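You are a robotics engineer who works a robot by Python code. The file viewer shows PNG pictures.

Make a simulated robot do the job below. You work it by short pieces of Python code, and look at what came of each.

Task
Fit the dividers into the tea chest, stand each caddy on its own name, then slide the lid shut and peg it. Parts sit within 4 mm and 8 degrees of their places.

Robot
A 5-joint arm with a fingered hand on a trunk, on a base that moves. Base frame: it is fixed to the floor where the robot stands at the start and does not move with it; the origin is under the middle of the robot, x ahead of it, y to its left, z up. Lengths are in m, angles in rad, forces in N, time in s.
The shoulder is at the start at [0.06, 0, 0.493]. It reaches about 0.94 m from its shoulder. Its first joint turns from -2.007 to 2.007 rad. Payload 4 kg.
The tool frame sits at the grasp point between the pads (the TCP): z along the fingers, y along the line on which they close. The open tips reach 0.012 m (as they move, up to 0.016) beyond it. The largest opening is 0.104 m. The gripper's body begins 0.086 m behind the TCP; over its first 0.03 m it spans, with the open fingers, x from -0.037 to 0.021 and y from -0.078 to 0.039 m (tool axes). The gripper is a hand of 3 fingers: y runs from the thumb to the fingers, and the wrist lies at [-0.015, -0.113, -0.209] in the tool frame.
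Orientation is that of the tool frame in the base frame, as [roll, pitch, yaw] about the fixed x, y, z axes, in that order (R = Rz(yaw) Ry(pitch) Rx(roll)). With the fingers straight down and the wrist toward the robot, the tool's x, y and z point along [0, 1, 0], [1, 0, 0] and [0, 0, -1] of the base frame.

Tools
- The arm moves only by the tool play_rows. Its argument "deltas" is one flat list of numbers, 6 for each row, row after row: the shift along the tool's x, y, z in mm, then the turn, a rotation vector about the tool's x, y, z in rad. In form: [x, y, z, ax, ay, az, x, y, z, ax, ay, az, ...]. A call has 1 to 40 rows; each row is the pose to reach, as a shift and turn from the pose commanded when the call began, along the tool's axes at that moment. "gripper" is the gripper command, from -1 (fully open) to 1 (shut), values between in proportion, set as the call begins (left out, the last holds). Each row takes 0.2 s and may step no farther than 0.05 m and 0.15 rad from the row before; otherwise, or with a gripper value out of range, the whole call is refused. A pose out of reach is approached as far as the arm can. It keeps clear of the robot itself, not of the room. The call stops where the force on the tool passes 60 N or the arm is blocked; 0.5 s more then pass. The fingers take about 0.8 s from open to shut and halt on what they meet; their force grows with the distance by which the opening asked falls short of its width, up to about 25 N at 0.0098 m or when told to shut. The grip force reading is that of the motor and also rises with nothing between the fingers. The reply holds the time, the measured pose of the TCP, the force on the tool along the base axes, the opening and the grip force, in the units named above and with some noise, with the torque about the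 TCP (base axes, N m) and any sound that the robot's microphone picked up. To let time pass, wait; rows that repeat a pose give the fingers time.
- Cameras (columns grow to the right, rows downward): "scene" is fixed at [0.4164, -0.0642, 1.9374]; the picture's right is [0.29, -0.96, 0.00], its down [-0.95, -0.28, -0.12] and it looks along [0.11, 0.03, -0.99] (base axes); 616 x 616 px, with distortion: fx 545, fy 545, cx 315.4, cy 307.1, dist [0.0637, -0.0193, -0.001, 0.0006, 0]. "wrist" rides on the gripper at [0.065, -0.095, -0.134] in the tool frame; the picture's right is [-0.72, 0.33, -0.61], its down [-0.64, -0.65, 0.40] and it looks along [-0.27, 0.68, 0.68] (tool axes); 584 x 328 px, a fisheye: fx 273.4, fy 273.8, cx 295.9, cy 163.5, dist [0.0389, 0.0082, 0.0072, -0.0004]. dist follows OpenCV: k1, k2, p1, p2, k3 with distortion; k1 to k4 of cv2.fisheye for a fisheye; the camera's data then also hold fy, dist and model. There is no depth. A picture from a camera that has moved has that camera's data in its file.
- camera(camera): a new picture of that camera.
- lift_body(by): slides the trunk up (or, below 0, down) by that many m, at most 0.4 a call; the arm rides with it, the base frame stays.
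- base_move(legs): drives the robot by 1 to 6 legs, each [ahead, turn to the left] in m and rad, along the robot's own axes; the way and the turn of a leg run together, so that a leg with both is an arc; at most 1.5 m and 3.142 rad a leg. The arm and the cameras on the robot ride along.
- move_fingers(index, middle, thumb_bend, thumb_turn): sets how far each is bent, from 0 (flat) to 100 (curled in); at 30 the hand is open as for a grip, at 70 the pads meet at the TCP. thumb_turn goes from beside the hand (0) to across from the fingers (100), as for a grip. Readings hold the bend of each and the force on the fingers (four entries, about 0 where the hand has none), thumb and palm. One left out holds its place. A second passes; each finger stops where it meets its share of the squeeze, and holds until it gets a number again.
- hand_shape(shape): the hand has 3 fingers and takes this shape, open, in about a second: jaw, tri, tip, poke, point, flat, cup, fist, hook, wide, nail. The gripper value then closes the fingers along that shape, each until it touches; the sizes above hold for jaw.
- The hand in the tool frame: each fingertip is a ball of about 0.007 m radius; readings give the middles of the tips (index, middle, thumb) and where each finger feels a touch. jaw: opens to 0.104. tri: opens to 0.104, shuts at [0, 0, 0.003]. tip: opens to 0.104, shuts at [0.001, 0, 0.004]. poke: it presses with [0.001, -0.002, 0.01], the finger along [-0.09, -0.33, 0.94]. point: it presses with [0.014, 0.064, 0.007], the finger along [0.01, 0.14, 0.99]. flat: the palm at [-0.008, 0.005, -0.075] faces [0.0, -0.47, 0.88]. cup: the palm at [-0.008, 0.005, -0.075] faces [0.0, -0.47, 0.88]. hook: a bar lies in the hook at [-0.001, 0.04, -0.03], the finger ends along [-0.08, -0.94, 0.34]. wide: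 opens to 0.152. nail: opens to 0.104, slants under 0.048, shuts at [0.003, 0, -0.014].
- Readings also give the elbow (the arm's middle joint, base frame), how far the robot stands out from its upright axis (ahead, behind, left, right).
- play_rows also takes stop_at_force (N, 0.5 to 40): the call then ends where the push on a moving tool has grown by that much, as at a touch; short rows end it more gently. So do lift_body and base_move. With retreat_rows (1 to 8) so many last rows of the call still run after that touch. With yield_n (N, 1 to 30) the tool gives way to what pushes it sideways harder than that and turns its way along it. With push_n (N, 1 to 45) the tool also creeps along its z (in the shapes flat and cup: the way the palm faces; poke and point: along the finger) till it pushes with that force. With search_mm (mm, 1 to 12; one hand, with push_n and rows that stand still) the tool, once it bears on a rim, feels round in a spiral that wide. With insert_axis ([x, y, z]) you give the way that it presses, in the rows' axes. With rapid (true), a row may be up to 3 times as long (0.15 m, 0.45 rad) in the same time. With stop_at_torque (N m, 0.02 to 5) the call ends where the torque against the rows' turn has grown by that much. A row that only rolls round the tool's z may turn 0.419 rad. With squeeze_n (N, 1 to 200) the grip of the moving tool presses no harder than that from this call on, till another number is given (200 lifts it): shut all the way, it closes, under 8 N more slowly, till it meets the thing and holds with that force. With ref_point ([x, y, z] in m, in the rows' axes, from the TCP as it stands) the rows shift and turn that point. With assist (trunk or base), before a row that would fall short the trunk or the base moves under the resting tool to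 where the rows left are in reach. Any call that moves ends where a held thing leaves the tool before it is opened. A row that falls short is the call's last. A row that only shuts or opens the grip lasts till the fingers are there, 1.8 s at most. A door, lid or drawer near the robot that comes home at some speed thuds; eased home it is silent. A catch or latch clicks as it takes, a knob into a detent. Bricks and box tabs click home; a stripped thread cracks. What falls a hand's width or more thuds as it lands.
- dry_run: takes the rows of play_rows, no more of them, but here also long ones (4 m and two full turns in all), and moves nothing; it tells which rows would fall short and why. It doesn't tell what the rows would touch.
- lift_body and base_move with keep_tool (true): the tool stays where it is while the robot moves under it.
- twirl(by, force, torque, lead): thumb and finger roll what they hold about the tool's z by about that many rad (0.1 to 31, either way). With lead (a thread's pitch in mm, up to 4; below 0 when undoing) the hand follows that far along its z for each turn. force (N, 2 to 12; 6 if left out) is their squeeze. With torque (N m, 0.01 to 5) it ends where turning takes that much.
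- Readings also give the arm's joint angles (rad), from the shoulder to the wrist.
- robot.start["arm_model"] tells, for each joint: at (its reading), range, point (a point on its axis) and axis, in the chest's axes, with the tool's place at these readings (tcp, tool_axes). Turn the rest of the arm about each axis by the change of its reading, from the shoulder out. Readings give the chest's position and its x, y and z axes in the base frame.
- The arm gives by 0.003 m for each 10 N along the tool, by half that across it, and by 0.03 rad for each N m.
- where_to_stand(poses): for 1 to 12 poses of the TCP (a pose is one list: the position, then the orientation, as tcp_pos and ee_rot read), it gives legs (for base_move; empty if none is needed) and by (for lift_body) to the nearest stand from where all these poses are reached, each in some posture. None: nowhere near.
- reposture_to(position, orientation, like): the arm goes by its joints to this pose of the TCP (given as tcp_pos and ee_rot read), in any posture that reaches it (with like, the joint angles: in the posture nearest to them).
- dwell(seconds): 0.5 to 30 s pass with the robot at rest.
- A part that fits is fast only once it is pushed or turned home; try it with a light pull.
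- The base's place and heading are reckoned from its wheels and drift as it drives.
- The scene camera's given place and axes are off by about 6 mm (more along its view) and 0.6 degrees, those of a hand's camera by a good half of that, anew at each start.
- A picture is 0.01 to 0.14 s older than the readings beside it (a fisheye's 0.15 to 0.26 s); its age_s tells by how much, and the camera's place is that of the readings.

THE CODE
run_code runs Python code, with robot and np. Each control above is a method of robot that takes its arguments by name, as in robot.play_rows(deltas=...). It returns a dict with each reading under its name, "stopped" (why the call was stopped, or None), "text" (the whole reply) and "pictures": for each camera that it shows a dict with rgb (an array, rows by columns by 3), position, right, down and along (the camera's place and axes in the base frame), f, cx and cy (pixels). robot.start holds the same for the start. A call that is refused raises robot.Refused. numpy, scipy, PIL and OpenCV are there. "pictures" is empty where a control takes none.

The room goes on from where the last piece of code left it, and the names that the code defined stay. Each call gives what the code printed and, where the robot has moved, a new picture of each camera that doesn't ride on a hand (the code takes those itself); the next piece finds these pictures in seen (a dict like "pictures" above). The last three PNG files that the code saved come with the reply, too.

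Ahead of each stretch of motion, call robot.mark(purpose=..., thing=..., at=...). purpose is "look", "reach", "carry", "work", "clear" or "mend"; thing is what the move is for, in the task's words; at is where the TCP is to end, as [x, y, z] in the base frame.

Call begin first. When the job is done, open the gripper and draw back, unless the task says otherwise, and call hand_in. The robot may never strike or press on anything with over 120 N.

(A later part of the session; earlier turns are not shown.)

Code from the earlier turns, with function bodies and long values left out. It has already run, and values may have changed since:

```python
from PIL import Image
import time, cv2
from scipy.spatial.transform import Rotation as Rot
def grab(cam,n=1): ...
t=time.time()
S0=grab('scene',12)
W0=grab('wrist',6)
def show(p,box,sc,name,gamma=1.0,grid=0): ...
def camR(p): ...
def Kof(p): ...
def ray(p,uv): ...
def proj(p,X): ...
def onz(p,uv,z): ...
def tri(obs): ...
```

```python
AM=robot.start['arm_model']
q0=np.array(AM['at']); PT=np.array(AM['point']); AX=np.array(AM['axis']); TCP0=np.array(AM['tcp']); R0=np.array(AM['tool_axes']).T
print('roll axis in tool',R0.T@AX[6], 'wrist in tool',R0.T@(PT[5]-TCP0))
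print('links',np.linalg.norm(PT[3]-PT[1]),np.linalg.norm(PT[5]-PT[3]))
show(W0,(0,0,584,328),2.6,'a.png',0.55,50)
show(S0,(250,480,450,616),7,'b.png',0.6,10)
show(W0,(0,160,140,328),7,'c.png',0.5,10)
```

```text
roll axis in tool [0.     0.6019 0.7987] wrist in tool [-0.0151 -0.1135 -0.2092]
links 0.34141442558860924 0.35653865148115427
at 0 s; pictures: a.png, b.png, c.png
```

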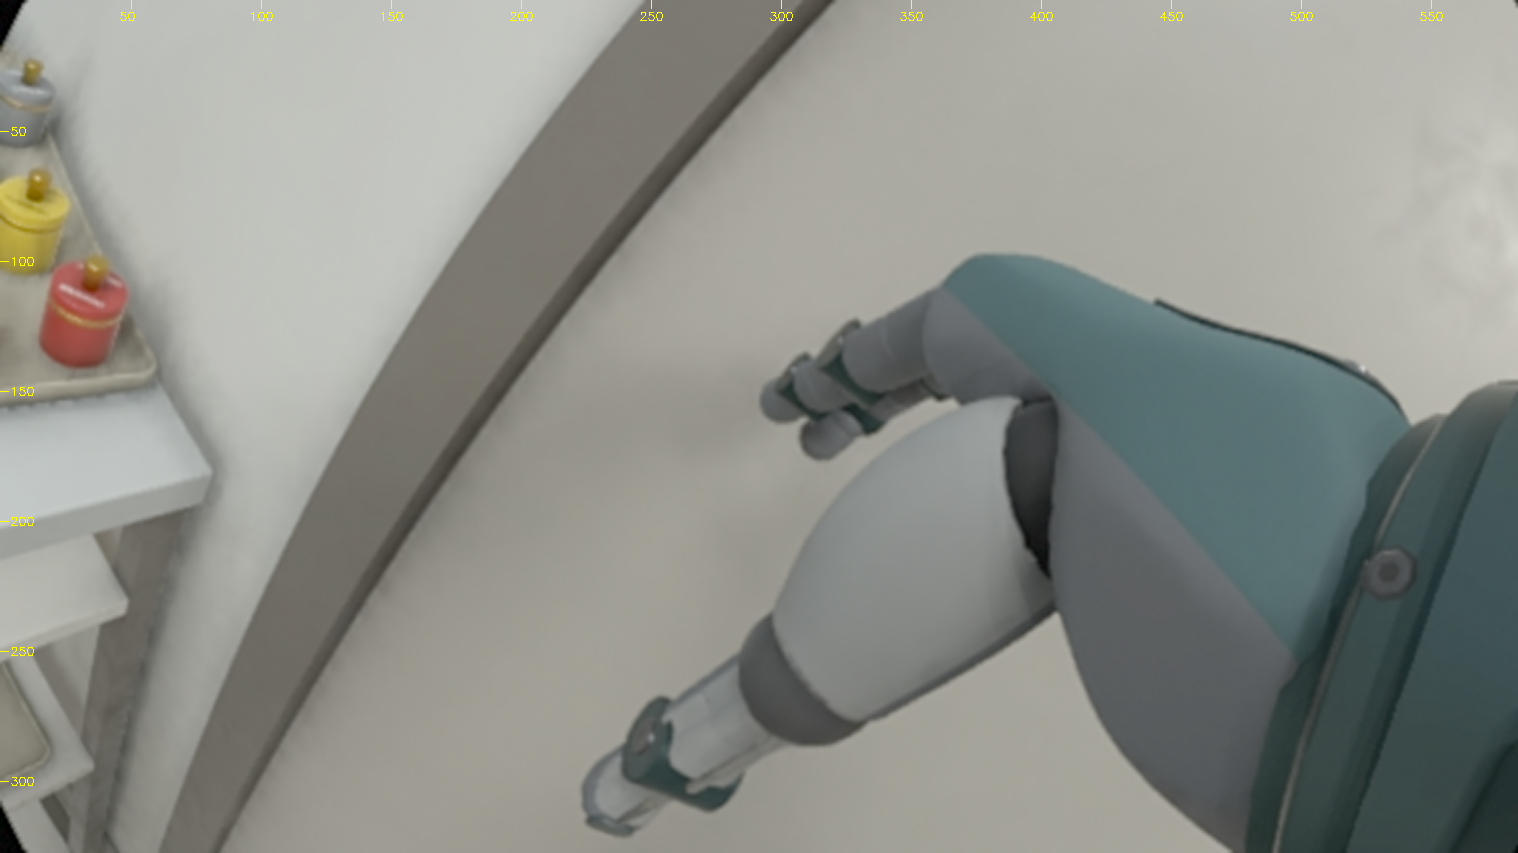

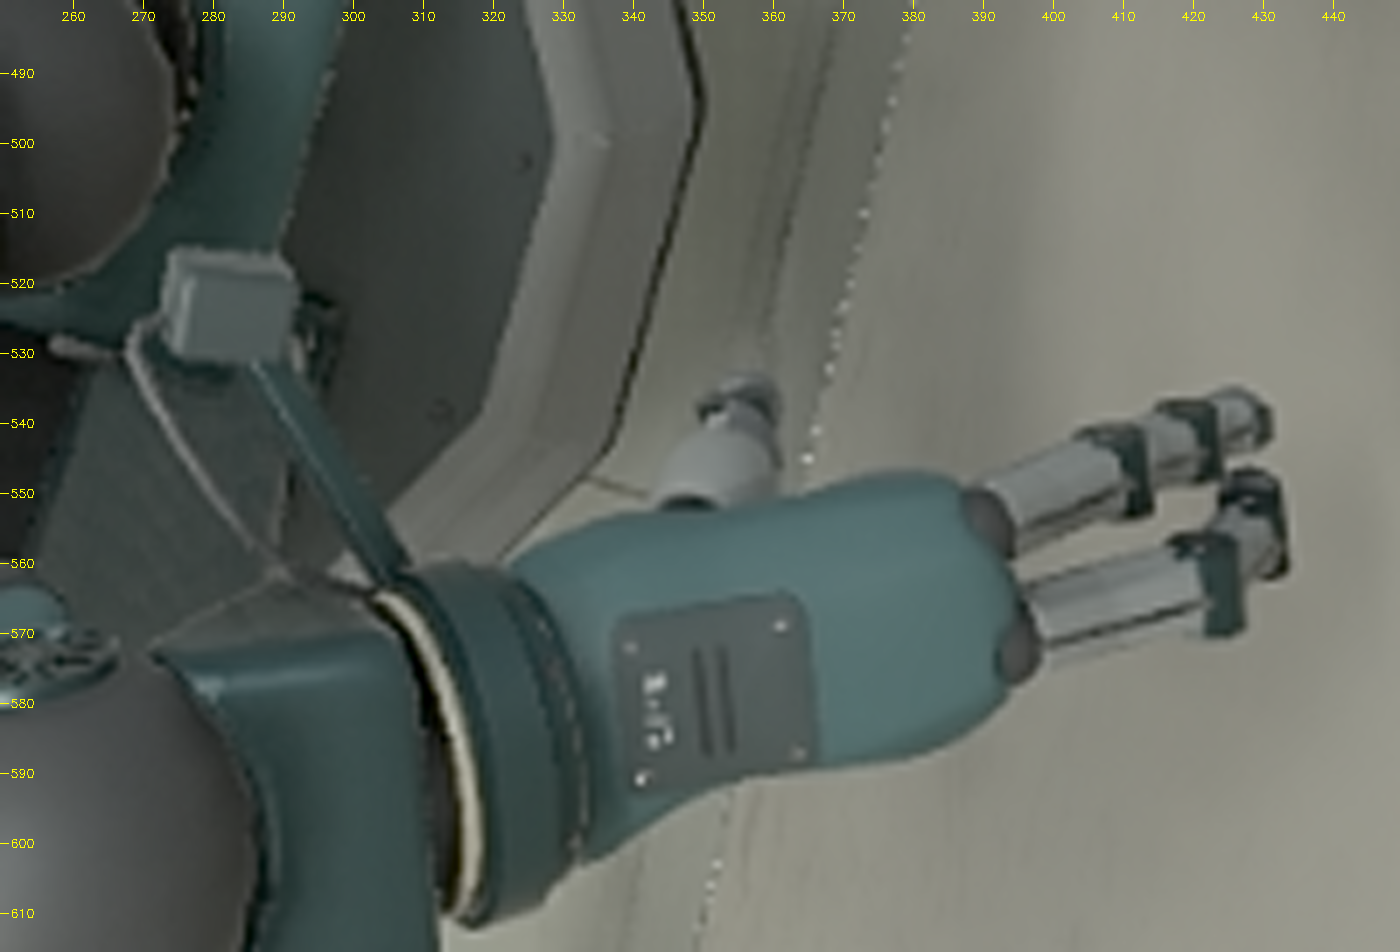

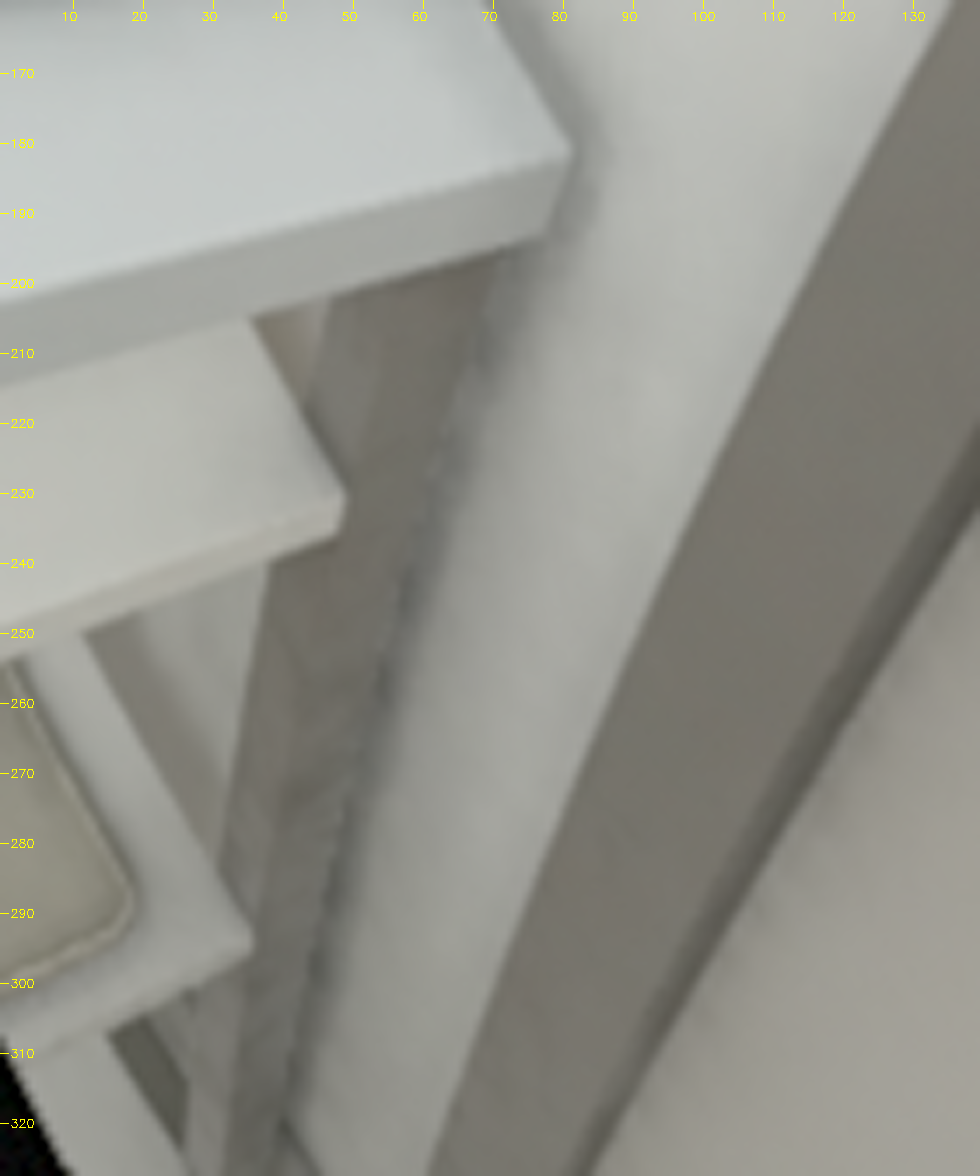

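```python
def Rof(rpy): return Rot.from_euler('xyz',rpy).as_matrix()
st=robot.start
Rt=Rof(st['ee_rot']); Pt=np.array(st['tcp_pos'])
tips=np.array(st['fingertips'])
print('scene',proj(S0,Pt+tips@Rt.T)); print('wrist',proj(W0,Pt+tips@Rt.T))
show(W0,(280,90,400,200),12,'a.png',0.5,10)
show(S0,(380,525,445,585),22,'b.png',0.6,5)
show(W0,(210,140,420,328),7,'c.png',0.6,10)
```

```text
scene [[423.4276 544.5303]
 [425.6928 555.8928]
 [355.0429 541.8848]]
wrist [[304.0517 156.0019]
 [318.5677 169.821 ]
 [245.4113 301.1176]]
at 0 s; pictures: a.png, b.png, c.png
```

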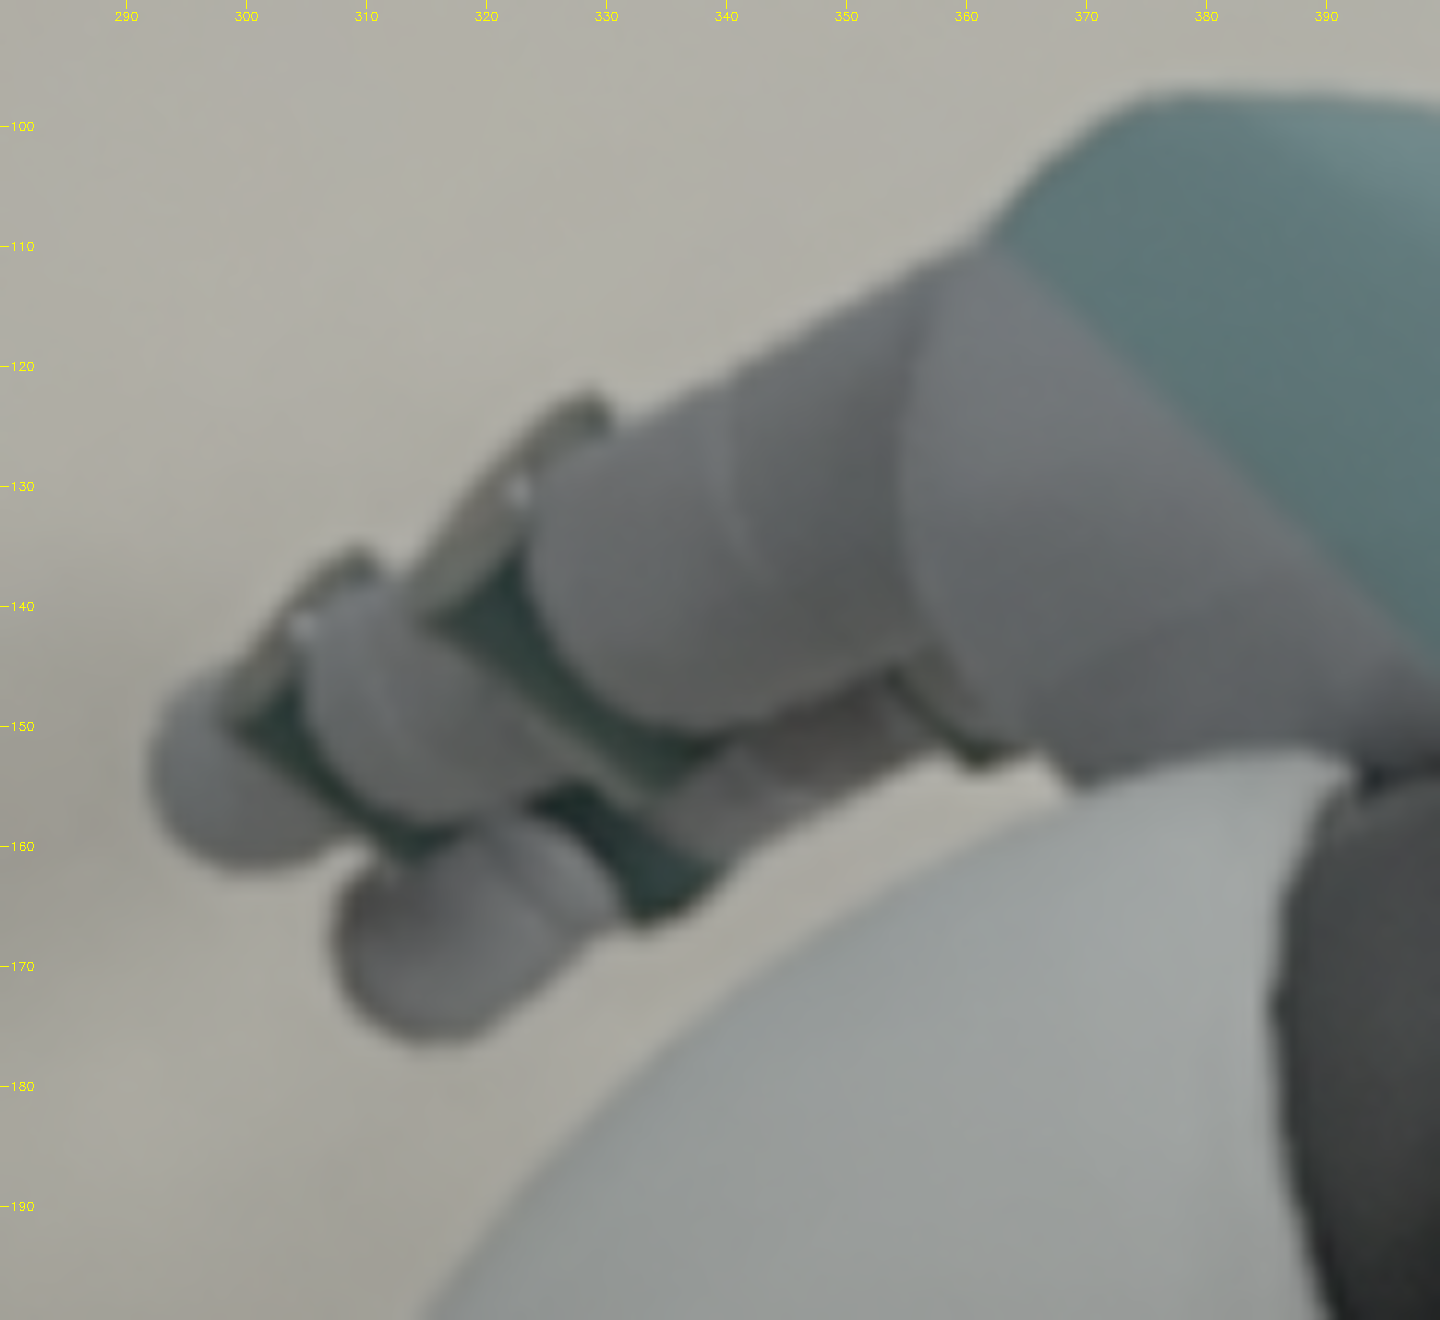

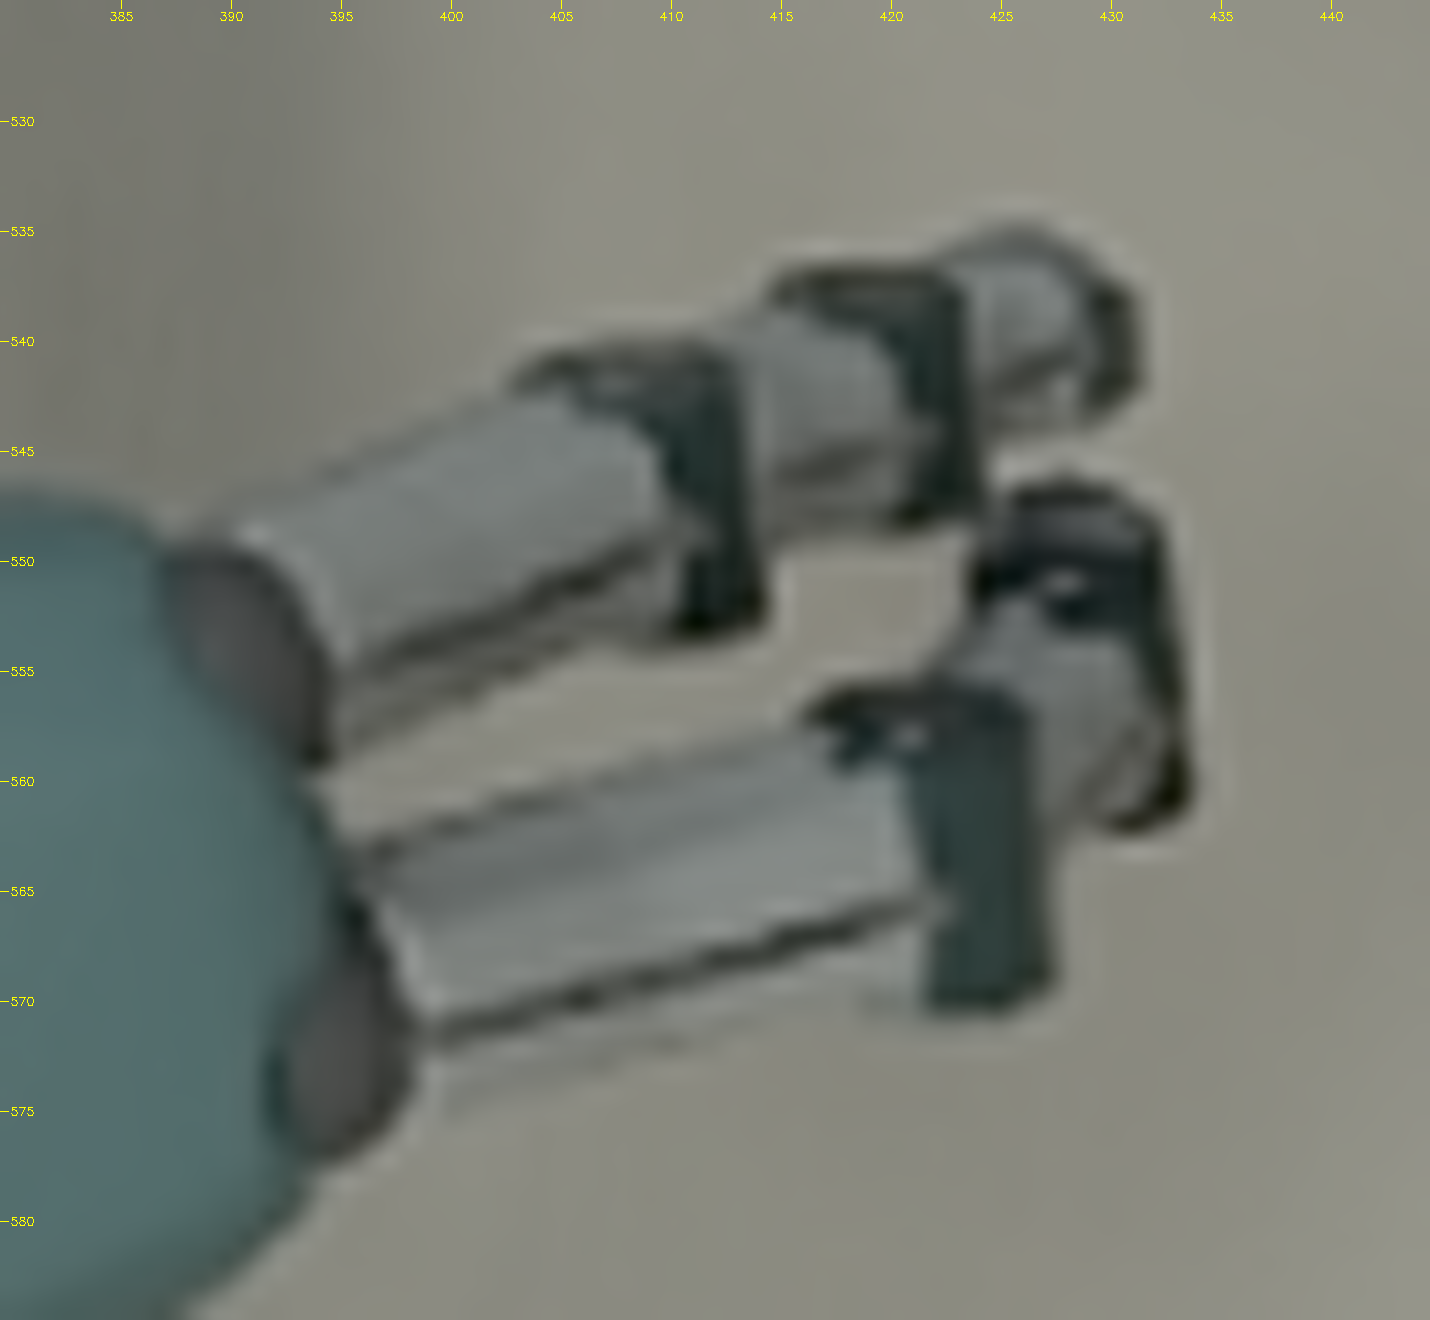

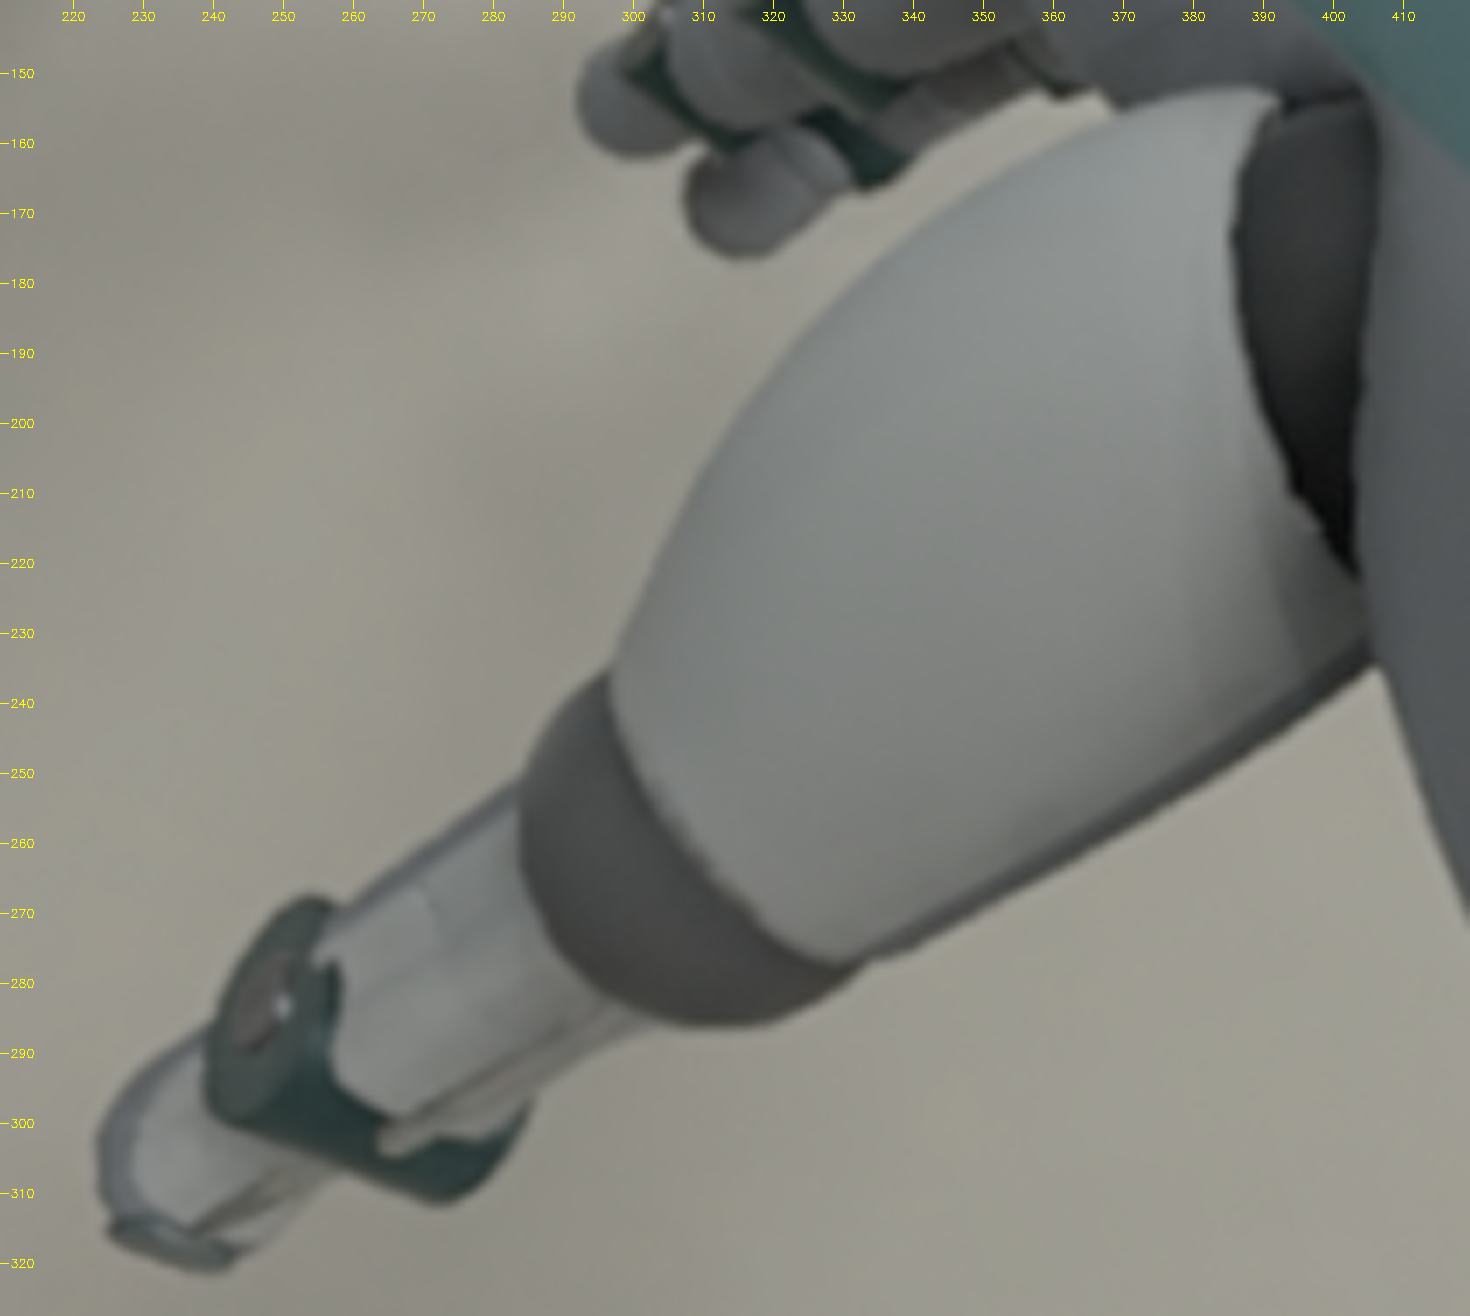

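```python
so=np.array([2.4,-4.5]); wo=np.array([-3.1,-2.2])
for n,a,b in [('iTip',(425.8,540),(300.7,153.6)),('iDIP',(419.7,542.5),(311.5,148)),('iPIP',(408.7,547),(330,139)),('iMCP',(388.5,554),(372,126)),
  ('mTip',(428,551.4),(315.8,167.8)),('mDIP',(428.5,555.5),(329,157)),('mPIP',(421.7,563.3),(354,141)),('tIP',(355,540),(265,288)),('tMCP',(353,545),(312,258))]:
    X,e=tri([(S0,np.array(a)-so),(W0,np.array(b)-wo)]); print(n,Rt.T@(X-Pt),e)
# shelves: intersect with plane y=-0.30
for uv in [(49,230),(36,294),(81.2,181)]:
    d=ray(W0,uv)[0]
    for y in (-0.29,-0.31,-0.335): print(uv,W0['position']+d*(y-W0['position'][1])/d[1])
show(S0,(420,90,540,270),8,'a.png',0.7,10)
```

```text
iTip [0.0064 0.0575 0.003 ] [array([ 0. , -0.1]), array([0.1, 0.1])]
iDIP [ 0.0074  0.0527 -0.0125] [array([-0. ,  0.1]), array([-0.2, -0.1])]
iPIP [ 0.0089  0.0435 -0.0365] [array([ 0. , -0.1]), array([0.1, 0.1])]
iMCP [ 0.0101  0.0255 -0.074 ] [array([-0.1,  0.5]), array([-1.2, -0.7])]
mTip [-0.0111  0.0585  0.0042] [array([-0. ,  0.1]), array([-0.1, -0.1])]
mDIP [-0.0114  0.0633 -0.0093] [array([ 0. , -0.1]), array([0.1, 0.1])]
mPIP [-0.0109  0.0617 -0.0375] [array([ 0.1, -0.9]), array([1.4, 0.8])]
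tIP [ 0.0028 -0.0538 -0.0186] [array([-0.2,  0.7]), array([-1.9, -1.2])]
tMCP [ 0.0063 -0.0431 -0.0501] [array([-0.5,  1.5]), array([-4.4, -3. ])]
(49, 230) [ 0.4338 -0.29    0.654 ]
(49, 230) [ 0.4589 -0.31    0.6086]
(49, 230) [ 0.4903 -0.335   0.5517]
(36, 294) [ 0.4336 -0.29    0.3917]
(36, 294) [ 0.4587 -0.31    0.3194]
(36, 294) [ 0.4901 -0.335   0.229 ]
(81.2, 181) [ 0.3972 -0.29    0.8179]
(81.2, 181) [ 0.4185 -0.31    0.7892]
(81.2, 181) [ 0.4452 -0.335   0.7534]
at 0 s; pictures: a.png
```

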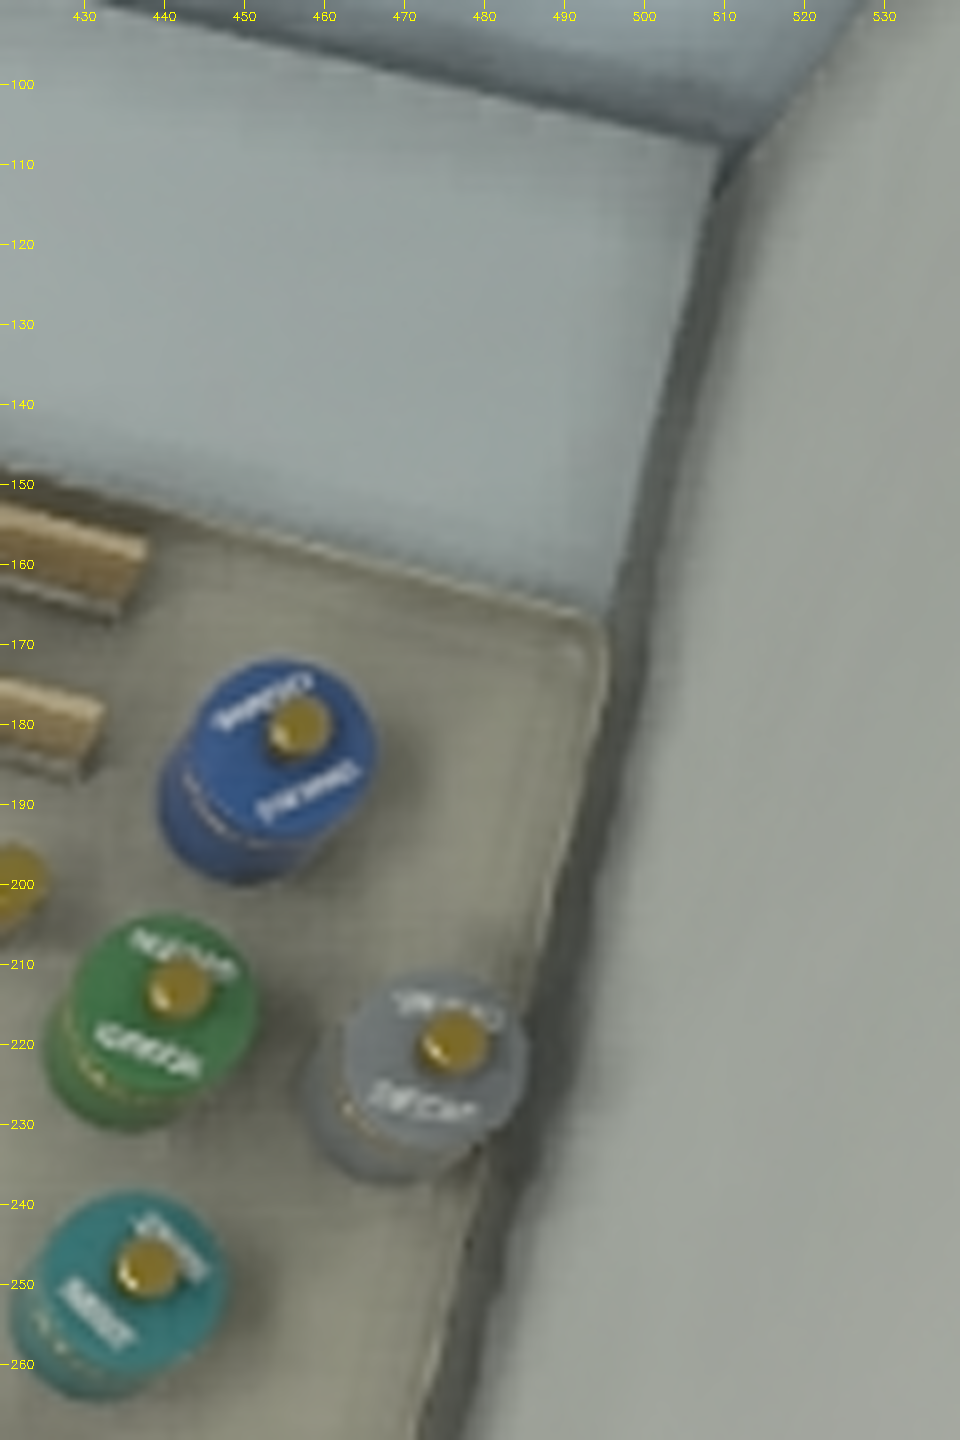

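```python
from scipy.optimize import least_squares
from scipy import ndimage as ndi
def vheight(p,uvb,uvt,zb):
    B=onz(p,uvb,zb)[0]
    r=least_squares(lambda z:(proj(p,[B[0],B[1],z[0]])[0]-uvt),[zb+.05]); return B,r.x[0],r.fun
print('groove L',vheight(S0,(172,226.8),(161.5,217.7),0.758))
print('groove L2',vheight(S0,(164.8,251.5),(153.5,244.3),0.758))
print('back groove',vheight(S0,(202.3,208.3),(198.3,202.6),0.758))
print('back groove2',vheight(S0,(228,214.3),(224.3,208.7),0.758))
print('FL corner',vheight(S0,(154.5,282),(140.5,275),0.75))
print('BR corner',vheight(S0,(285.5,225),(282.6,212.8),0.75))
print('L2 right',vheight(S0,(434.8,165),(438.2,157.8),0.755))
print('L1 right',vheight(S0,(429.3,185),(432.6,178.5),0.755))
def samp(im,uv):
    uv=np.asarray(uv); return np.stack([ndi.map_coordinates(im[...,c],[uv[...,1],uv[...,0]],order=1,mode='nearest') for c in range(3)],-1)
def fitcircle(p,c0,z,r0,span=0.004,n=72,arc=None,fixr=False,it=3,dbg=False):
    c=np.array(c0[:2],float); r=r0
    for k in range(it):
        ang=np.linspace(0,2*np.pi,n,endpoint=False) if arc is None else np.radians(np.linspace(arc[0],arc[1],n))
        rs=np.linspace(r-span,r+span,41); pts=[];W=[]
        for a in ang:
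            X=np.c_[c[0]+rs*np.cos(a),c[1]+rs*np.sin(a),np.full(41,z)]
            v=samp(p['rgb'],proj(p,X)); g=np.linalg.norm(ndi.gaussian_filter1d(v,2,axis=0,order=1),axis=1)
            i=np.argmax(g[2:-2])+2; lo,hi=max(0,i-6),min(41,i+7); w=np.maximum(g[lo:hi]-0.6*g[i],0)
            if w.sum()<=0: continue
            rr=(w*rs[lo:hi]).sum()/w.sum(); pts.append([c[0]+rr*np.cos(a),c[1]+rr*np.sin(a)]);W.append(g[i])
        pts=np.array(pts)
        f=lambda x:np.linalg.norm(pts-x[:2],axis=1)-(r0 if fixr else x[2])
        s=least_squares(f,[*c,r],loss='cauchy',f_scale=0.0003); c=s.x[:2]; r=r0 if fixr else s.x[2]
    return (c,r,np.median(abs(s.fun)))+((pts,) if dbg else ())
LAB=dict(mint=(187.8,218.3),lemon=(213,224),breakfast=(238.5,230),jasmine=(264,235.7),ginger=(181,243.2),berry=(206.7,249.2),green=(232.4,255),smoky=(257.8,260.7),evening=(174.3,268.2),rose=(200.2,274.3),spiced=(226,280.3),decaf=(251.7,286))
LABS={}
for n,uv in LAB.items():
    c,r,e=fitcircle(S0,onz(S0,uv,0.758)[0],0.758,0.0245); LABS[n]=c; print(n,c,round(r,4),round(e,5))
```

```text
groove L (array([0.6314, 0.3304, 0.758 ]), np.float64(0.8344414927293603), array([ 0.757, -0.749]))
groove L2 (array([0.5741, 0.3281, 0.758 ]), np.float64(0.8353496082778368), array([ 0.8904, -1.1149]))
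back groove (array([0.6906, 0.2796, 0.758 ]), np.float64(0.7988817796081865), array([ 0.0386, -0.0267]))
back groove2 (array([0.6941, 0.2212, 0.758 ]), np.float64(0.8013120479268983), array([ 0.4541, -0.2519]))
FL corner (array([0.504 , 0.3307, 0.75  ]), np.float64(0.8436365091174803), array([ 0.3468, -0.6215]))
BR corner (array([0.7097, 0.0932, 0.75  ]), np.float64(0.8440206790642893), array([ 0.4021, -0.0818]))
L2 right (array([ 0.9348, -0.1878,  0.755 ]), np.float64(0.7941047371436618), array([0.5721, 0.3309]))
L1 right (array([ 0.8871, -0.1884,  0.755 ]), np.float64(0.7940205209663904), array([0.4866, 0.297 ]))
mint [0.66   0.3037] 0.0243 0.00032
lemon [0.6636 0.246 ] 0.025 0.00034
breakfast [0.6672 0.1883] 0.0244 0.00019
jasmine [0.6725 0.1283] 0.0251 0.00096
ginger [0.6023 0.2999] 0.0244 0.00032
berry [0.6058 0.2424] 0.0243 0.00019
green [0.6093 0.1846] 0.0244 0.00025
smoky [0.613  0.1272] 0.0242 0.00032
evening [0.5446 0.2962] 0.0243 0.00023
rose [0.5478 0.2387] 0.025 0.00038
spiced [0.5517 0.1811] 0.0244 0.00023
decaf [0.5552 0.1217] 0.0258 0.00085
at 0 s; pictures: none, as the robot has not moved
```

```python
def Rz(a): return Rot.from_rotvec([0,0,a]).as_matrix()
def Ry(a): return Rot.from_rotvec([0,a,0]).as_matrix()
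def Rx(a): return Rot.from_rotvec([a,0,0]).as_matrix()
A_T=np.array([0,0.6018,0.7986]); A_T/=np.linalg.norm(A_T); H_T=np.array([0,A_T[2],-A_T[1]]); X_T=np.array([1.,0,0])
W_T=np.array([-0.0151,-0.1135,-0.2092])
# frame of roll link at azimuth 0, pitch th, roll 0: a=(sin th,0,cos th), tool x=+y
def Rtool(az,th,ro):
    a=np.array([np.sin(th),0,np.cos(th)]); x=np.array([0,1.,0]); h=np.cross(a,x)
    M=np.c_[x,h,a]@np.c_[X_T,H_T,A_T].T
    return Rz(az)@Rot.from_rotvec(a*ro).as_matrix()@M
print(Rtool(-1.16658,-0.30997+0.85399+1.45316,0.05009).T, '\n', R0.T)
LAST=dict(robot.start)
def shoulder(r=None):
    r=r or LAST; return np.array(r['chest position'])+0.06*np.array(r['chest axes'][0])
def heading(r=None):
    r=r or LAST; a=r['chest axes'][0]; return np.arctan2(a[1],a[0])
def solve(P,th,ro,pt=(0,0,0),sh=None):
    "pose with tool point pt at P, given pitch and roll"
    sh=shoulder() if sh is None else sh
    w=Rtool(0,th,ro)@(W_T-np.array(pt)); d=np.array(P[:2])-sh[:2]; D=np.linalg.norm(d)
    az=np.arctan2(d[1],d[0])+np.arcsin(w[1]/D)
    R=Rtool(az,th,ro); return np.array(P)-R@np.array(pt),R,az
def joints(P,R,sh=None):
    sh=shoulder() if sh is None else sh
    w=P+R@W_T-sh; az=np.arctan2(w[1],w[0]); r=np.hypot(w[0],w[1]); a=Rz(-az)@R@A_T
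    th=np.arctan2(a[0],a[2])%(2*np.pi); R1=Rtool(az,th,0); x=R@X_T; ax=R1@A_T
    ro=np.arctan2(np.cross(R1@X_T,x)@ax,(R1@X_T)@x)
    return dict(az=az,th=th,ro=ro,off=a[1],r=r,dz=w[2],D=np.linalg.norm(w))
print(joints(Pt,Rt))
def rowsfrom(P0,R0_,poses):
    out=[]
    for P,R in poses: out+=list(R0_.T@(P-P0)*1000)+list(Rot.from_matrix(R0_.T@R).as_rotvec())
    return [float(v) for v in out]
P,R,az=solve([0.42,0.0,0.97],np.radians(135),0)
r=robot.dry_run(deltas=rowsfrom(Pt,Rt,[(P,R)])); print(r)
r=robot.dry_run(deltas=rowsfrom(Pt,Rt,[(P,Rz(0.3)@R)])); print(r)
```

```text
[[ 0.9264  0.3738  0.0456]
 [ 0.3085 -0.8228  0.4773]
 [ 0.2159 -0.4281 -0.8776]] 
 [[ 0.9264  0.3737  0.0457]
 [ 0.3084 -0.8229  0.4772]
 [ 0.2159 -0.428  -0.8776]]
{'az': np.float64(-1.1647493385492091), 'th': np.float64(1.9987145815775142), 'ro': np.float64(0.05190782208183404), 'off': np.float64(-0.0005392281600835883), 'r': np.float64(0.08338200519457252), 'dz': np.float64(0.6559030174669864), 'D': np.float64(0.6611817655626671)}
{'stopped': None, 'text': "would fall short: row 1 (row 1: the arm would meet the robot's body; short by 0.32 m and 1.1 rad; the last pose is in reach with the trunk moved by 0.05 m; with assist the robot looks for a place from which the rows are in reach)\nfingertips at the last pose, as now bent (base frame): [[0.478, 0.003, 0.975], [0.478, -0.014, 0.974], [0.362, 0.002, 0.96]]", 'would fall short': "row 1 (row 1: the arm would meet the robot's body; short by 0.32 m and 1.1 rad; the last pose is in reach with the trunk moved by 0.05 m; with assist the robot looks for a place from which the rows are in reach)", 'fingertips at the last pose, as now bent (base frame)': [[0.478, 0.003, 0.975], [0.478, -0.014, 0.974], [0.362, 0.002, 0.96]], 'pictures': {}}
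{'stopped': None, 'text': "would fall short: row 1 (row 1: the arm would meet the robot's body; short by 0.319 m and 1.379 rad; no clear posture reaches the last pose from here; with assist the robot looks for a place from which the rows are in reach)\nfingertips at the last pose, as now bent (base frame): [[0.474, 0.02, 0.975], [0.48, 0.003, 0.974], [0.363, -0.016, 0.96]]", 'would fall short': "row 1 (row 1: the arm would meet the robot's body; short by 0.319 m and 1.379 rad; no clear posture reaches the last pose from here; with assist the robot looks for a place from which the rows are in reach)", 'fingertips at the last pose, as now bent (base frame)': [[0.474, 0.02, 0.975], [0.48, 0.003, 0.974], [0.363, -0.016, 0.96]], 'pictures': {}}
at 0 s; pictures: scene
```

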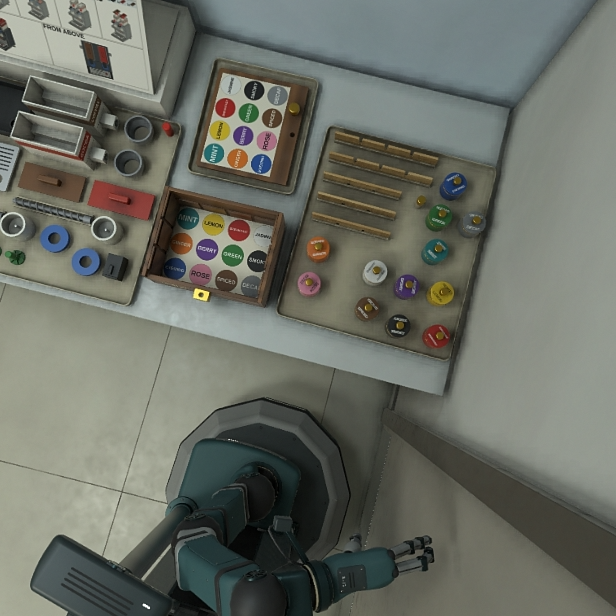

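```python
def cyl(P,R,sh=None):
    j=joints(P,R,sh); return np.array([j['az'],j['r'],j['dz'],j['th'],j['ro']])
def uncyl(c,sh=None):
    sh=shoulder() if sh is None else sh
    R=Rtool(c[0],c[3],c[4]); w=sh+np.array([c[1]*np.cos(c[0]),c[1]*np.sin(c[0]),c[2]]); return w-R@W_T,R
def armq(c):
    L1,L2=0.3414,0.3565; D=np.hypot(c[1],c[2]); ce=(D*D-L1*L1-L2*L2)/(2*L1*L2); q4=np.arccos(np.clip(ce,-1,1))
    q2=np.arctan2(c[1],c[2])-np.arctan2(L2*np.sin(q4),L1+L2*np.cos(q4)); return np.array([-(c[0]-heading()),q2,q4,c[3]-q2-q4,c[4],ce])
c0=cyl(Pt,Rt); print(c0,armq(c0))
for tgt,th in [([0.50,0.0,0.95],135),([0.52,0.05,0.93],130),([0.55,0.05,0.92],125)]:
    P,R,az=solve(tgt,np.radians(th),0); c1=cyl(P,R); print(c1,armq(c1))
    poses=[]
    for t in np.linspace(0,1,15)[1:]:
        c=c0+(c1-c0)*t; poses.append(uncyl(c))
    print(np.array([p+R_@np.array([-0.011,0.066,0.004]) for p,R_ in poses]).T)
    print(robot.dry_run(deltas=rowsfrom(Pt,Rt,poses))['text'])
```

```text
[-1.1647  0.0834  0.6559  1.9987  0.0519] [ 1.1647 -0.2068  0.6518  1.5537  0.0519  0.795 ]
[-0.0346  0.298   0.6473  2.3562  0.    ] [0.0346 0.4315 0.     1.9247 0.     1.0851]
[[ 0.2295  0.2609  0.2926  0.3243  0.3556  0.3861  0.4156  0.4437  0.4701  0.4944  0.5164  0.5357  0.5522  0.5655]
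 [-0.3126 -0.3084 -0.301  -0.2903 -0.2763 -0.259  -0.2384 -0.2146 -0.1877 -0.1579 -0.1254 -0.0903 -0.0528 -0.0133]
 [ 1.0412  1.034   1.0269  1.0199  1.013   1.0062  0.9995  0.9928  0.9863  0.9799  0.9735  0.9673  0.9612  0.9552]]
would fall short: row 12, 13, 14 (row 12: the arm is stretched; short by 0.021 m and 0.052 rad; the last pose is in reach with the trunk moved by 0.1 m; with assist the robot looks for a place from which the rows are in reach)
fingertips at the last pose, as now bent (base frame): [[0.558, 0.003, 0.955], [0.558, -0.014, 0.954], [0.442, 0.001, 0.94]]
[0.0754 0.3046 0.6142 2.2689 0.    ] [-0.0754  0.2681  0.3763  1.6245  0.      0.93  ]
[[ 0.2325  0.267   0.3019  0.3367  0.371   0.4043  0.4362  0.4664  0.4942  0.5194  0.5415  0.5602  0.5751  0.5859]
 [-0.3122 -0.3072 -0.2983 -0.2855 -0.2687 -0.248  -0.2234 -0.1949 -0.1629 -0.1274 -0.0886 -0.0469 -0.0026  0.0439]
 [ 1.0404  1.0325  1.0246  1.0167  1.0089  1.0011  0.9934  0.9858  0.9782  0.9706  0.9631  0.9557  0.9483  0.9409]]
every row is in reach
fingertips at the last pose, as now bent (base frame): [[0.576, 0.059, 0.94], [0.579, 0.042, 0.939], [0.463, 0.045, 0.915]]
[0.0709 0.3195 0.5898 2.1817 0.    ] [-0.0709  0.2105  0.5596  1.4116  0.      0.8475]
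[[ 0.2332  0.2688  0.3049  0.3413  0.3774  0.4128  0.447   0.4795  0.5099  0.5377  0.5625  0.5838  0.6013  0.6146]
 [-0.3138 -0.3102 -0.3027 -0.2911 -0.2753 -0.2552 -0.2311 -0.2028 -0.1704 -0.1343 -0.0945 -0.0514 -0.0053  0.0436]
 [ 1.0403  1.0322  1.0241  1.016   1.008   1.      0.992   0.984   0.976   0.9681  0.9602  0.9523  0.9444  0.9366]]
every row is in reach
fingertips at the last pose, as now bent (base frame): [[0.605, 0.059, 0.935], [0.608, 0.042, 0.934], [0.494, 0.045, 0.9]]
at 0 s; pictures: scene
```

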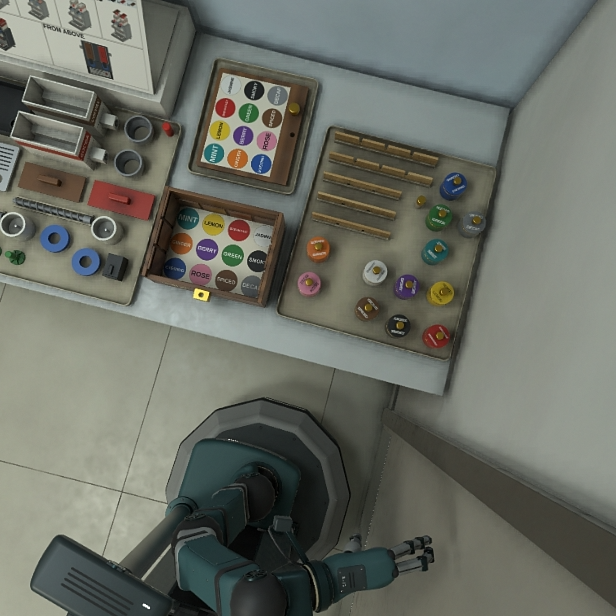

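```python
KEY='fingertips at the last pose, as now bent (base frame)'
def getcmd(n=6,seed=0):
    rng=np.random.default_rng(seed); obs=[]
    for i in range(n):
        d=np.zeros(3); d[i%3]=(1 if (i//3)%2==0 else -1)*0.8; d+=rng.normal(0,0.003,3)
        r=robot.dry_run(deltas=[*map(float,d*1000),0,0,0]); obs.append((d,np.array(r[KEY])))
    tp=np.array(LAST['fingertips'])
    A=np.concatenate([d+tp for d,_ in obs]); B=np.concatenate([b for _,b in obs])
    R=Rot.align_vectors(B-B.mean(0),A-A.mean(0))[0].as_matrix(); P=B.mean(0)-R@A.mean(0)
    return P,R,np.std(B-(P+A@R.T))
t=time.time(); P,R,e=getcmd(); print(time.time()-t,P,Rot.from_matrix(R).as_euler('xyz'),e,joints(P,R))
```

```text
2.69722843170166 [ 0.187  -0.2543  1.0222] [ 2.6436 -0.0459  0.3834] 0.0003064396813001739 {'az': np.float64(-1.1703189988387286), 'th': np.float64(1.9973913077273286), 'ro': np.float64(0.04881801565061539), 'off': np.float64(0.0034690195352569853), 'r': np.float64(0.08375050650115191), 'dz': np.float64(0.6568183679228707), 'D': np.float64(0.6621363271865267)}
at 0 s; pictures: scene
```

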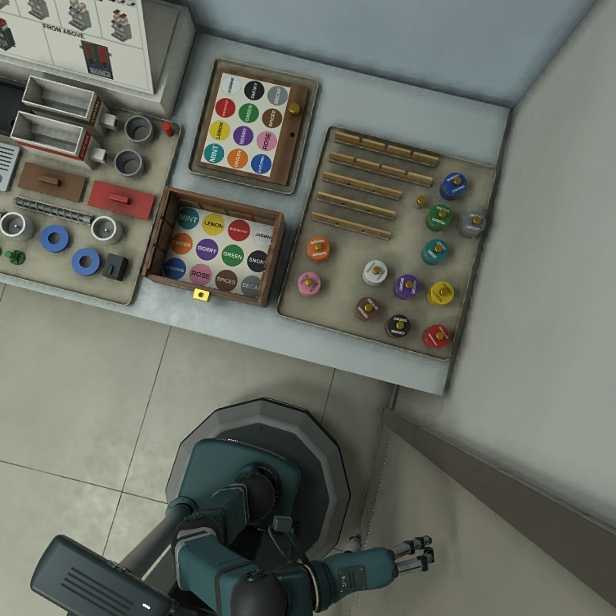

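```python
LOG=[]; PICS=[]
def upd(r,show_=True):
    global LAST
    LAST=dict(LAST); LAST.update({k:v for k,v in r.items() if k!='pictures'}); LOG.append({k:v for k,v in r.items() if k!='pictures'})
    if show_:
        print('stop:',r.get('stopped'),'| t',r.get('clock'),'tcp',r.get('tcp_pos'),r.get('ee_rot'),'F',r.get('wrist_force'),'T',r.get('torque'),'w',r.get('grip_width'),'gf',r.get('finger_force'))
        print('   bend',r.get('bend'),'ff',r.get('finger forces'),'tips',r.get('fingertips'),'q',r.get('joint angles'),'chest',r.get('chest position'))
        known={'stopped','text','pictures','clock','tcp_pos','ee_rot','wrist_force','torque','grip_width','finger_force','shape','bend','finger forces','fingertips','joint angles','elbow','trunk travel left (down, up)','robot x, y, heading','stands out','chest position','chest axes'}
        ex={k:v for k,v in r.items() if k not in known}
        if ex: print('   ',ex)
    return r
def meas(r=None):
    r=r or LAST; return np.array(r['tcp_pos']),Rof(r['ee_rot'])
def play(poses,cmd=None,**kw):
    global CMD
    P0,R0_=cmd if cmd is not None else getcmd()[:2]
    r=robot.play_rows(deltas=rowsfrom(P0,R0_,poses),**kw); CMD=poses[-1]; return upd(r)
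def smooth(n): 
    t=np.linspace(0,1,n+1)[1:]; return 0.35*t+0.65*(0.5-0.5*np.cos(np.pi*t))
def wpic(n=4,tag=''):
    p=grab('wrist',n); p['tag']=tag; p['tcp']=meas(); p['tips']=np.array(LAST['fingertips']); p['bend']=LAST['bend']; PICS.append(p); return p
P0,R0c,_=getcmd(); c0=cyl(P0,R0c)
P,R,az=solve([0.52,0.03,0.93],np.radians(130),0); c1=cyl(P,R)
poses=[]
for s_ in smooth(15):
    c=c0+(c1-c0)*s_; c[0]=c0[0]+(c1[0]-c0[0])*s_**0.9; poses.append(uncyl(c))
print(robot.dry_run(deltas=rowsfrom(P0,R0c,poses))['text'])
robot.mark(purpose='reach',thing='long divider',at=[0.52,0.03,0.93])
play(poses,(P0,R0c),gripper=0.7)
print(P,Rot.from_matrix(R).as_euler('xyz'))
p=wpic(6,'in1'); show(p,(0,0,584,328),2.5,'a.png',0.7,50);
```

```text
every row is in reach
fingertips at the last pose, as now bent (base frame): [[0.577, 0.038, 0.94], [0.579, 0.021, 0.939], [0.463, 0.028, 0.914]]
stop: None | t 3.5 tcp [0.5203, 0.0285, 0.93] [2.917, 0.003, 1.601] F [-0.1, -0.8, 0.1] T [-0.04, 0.02, -0.01] w 0.0153 gf 0.0
   bend [64.0, 64.0, 64.0, 100.0] ff [0.0, 0.1, 0.0, 0.1, 0.0, 0.0] tips [[0.0067, 0.0159, 0.0041], [-0.011, 0.0154, 0.0044], [-0.0004, -0.0162, 0.0033]] q [-0.03, 0.164, 0.0, 0.576, 0.0, 1.532, -0.003] chest [0.0002, 0.0001, 0.4941]
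    {"joints allow a turn about the tool's z of": [0.0, 0.0]}
[0.52 0.03 0.93] [2.9147 0.     1.603 ]
at 4 s; pictures: scene, a.png
```

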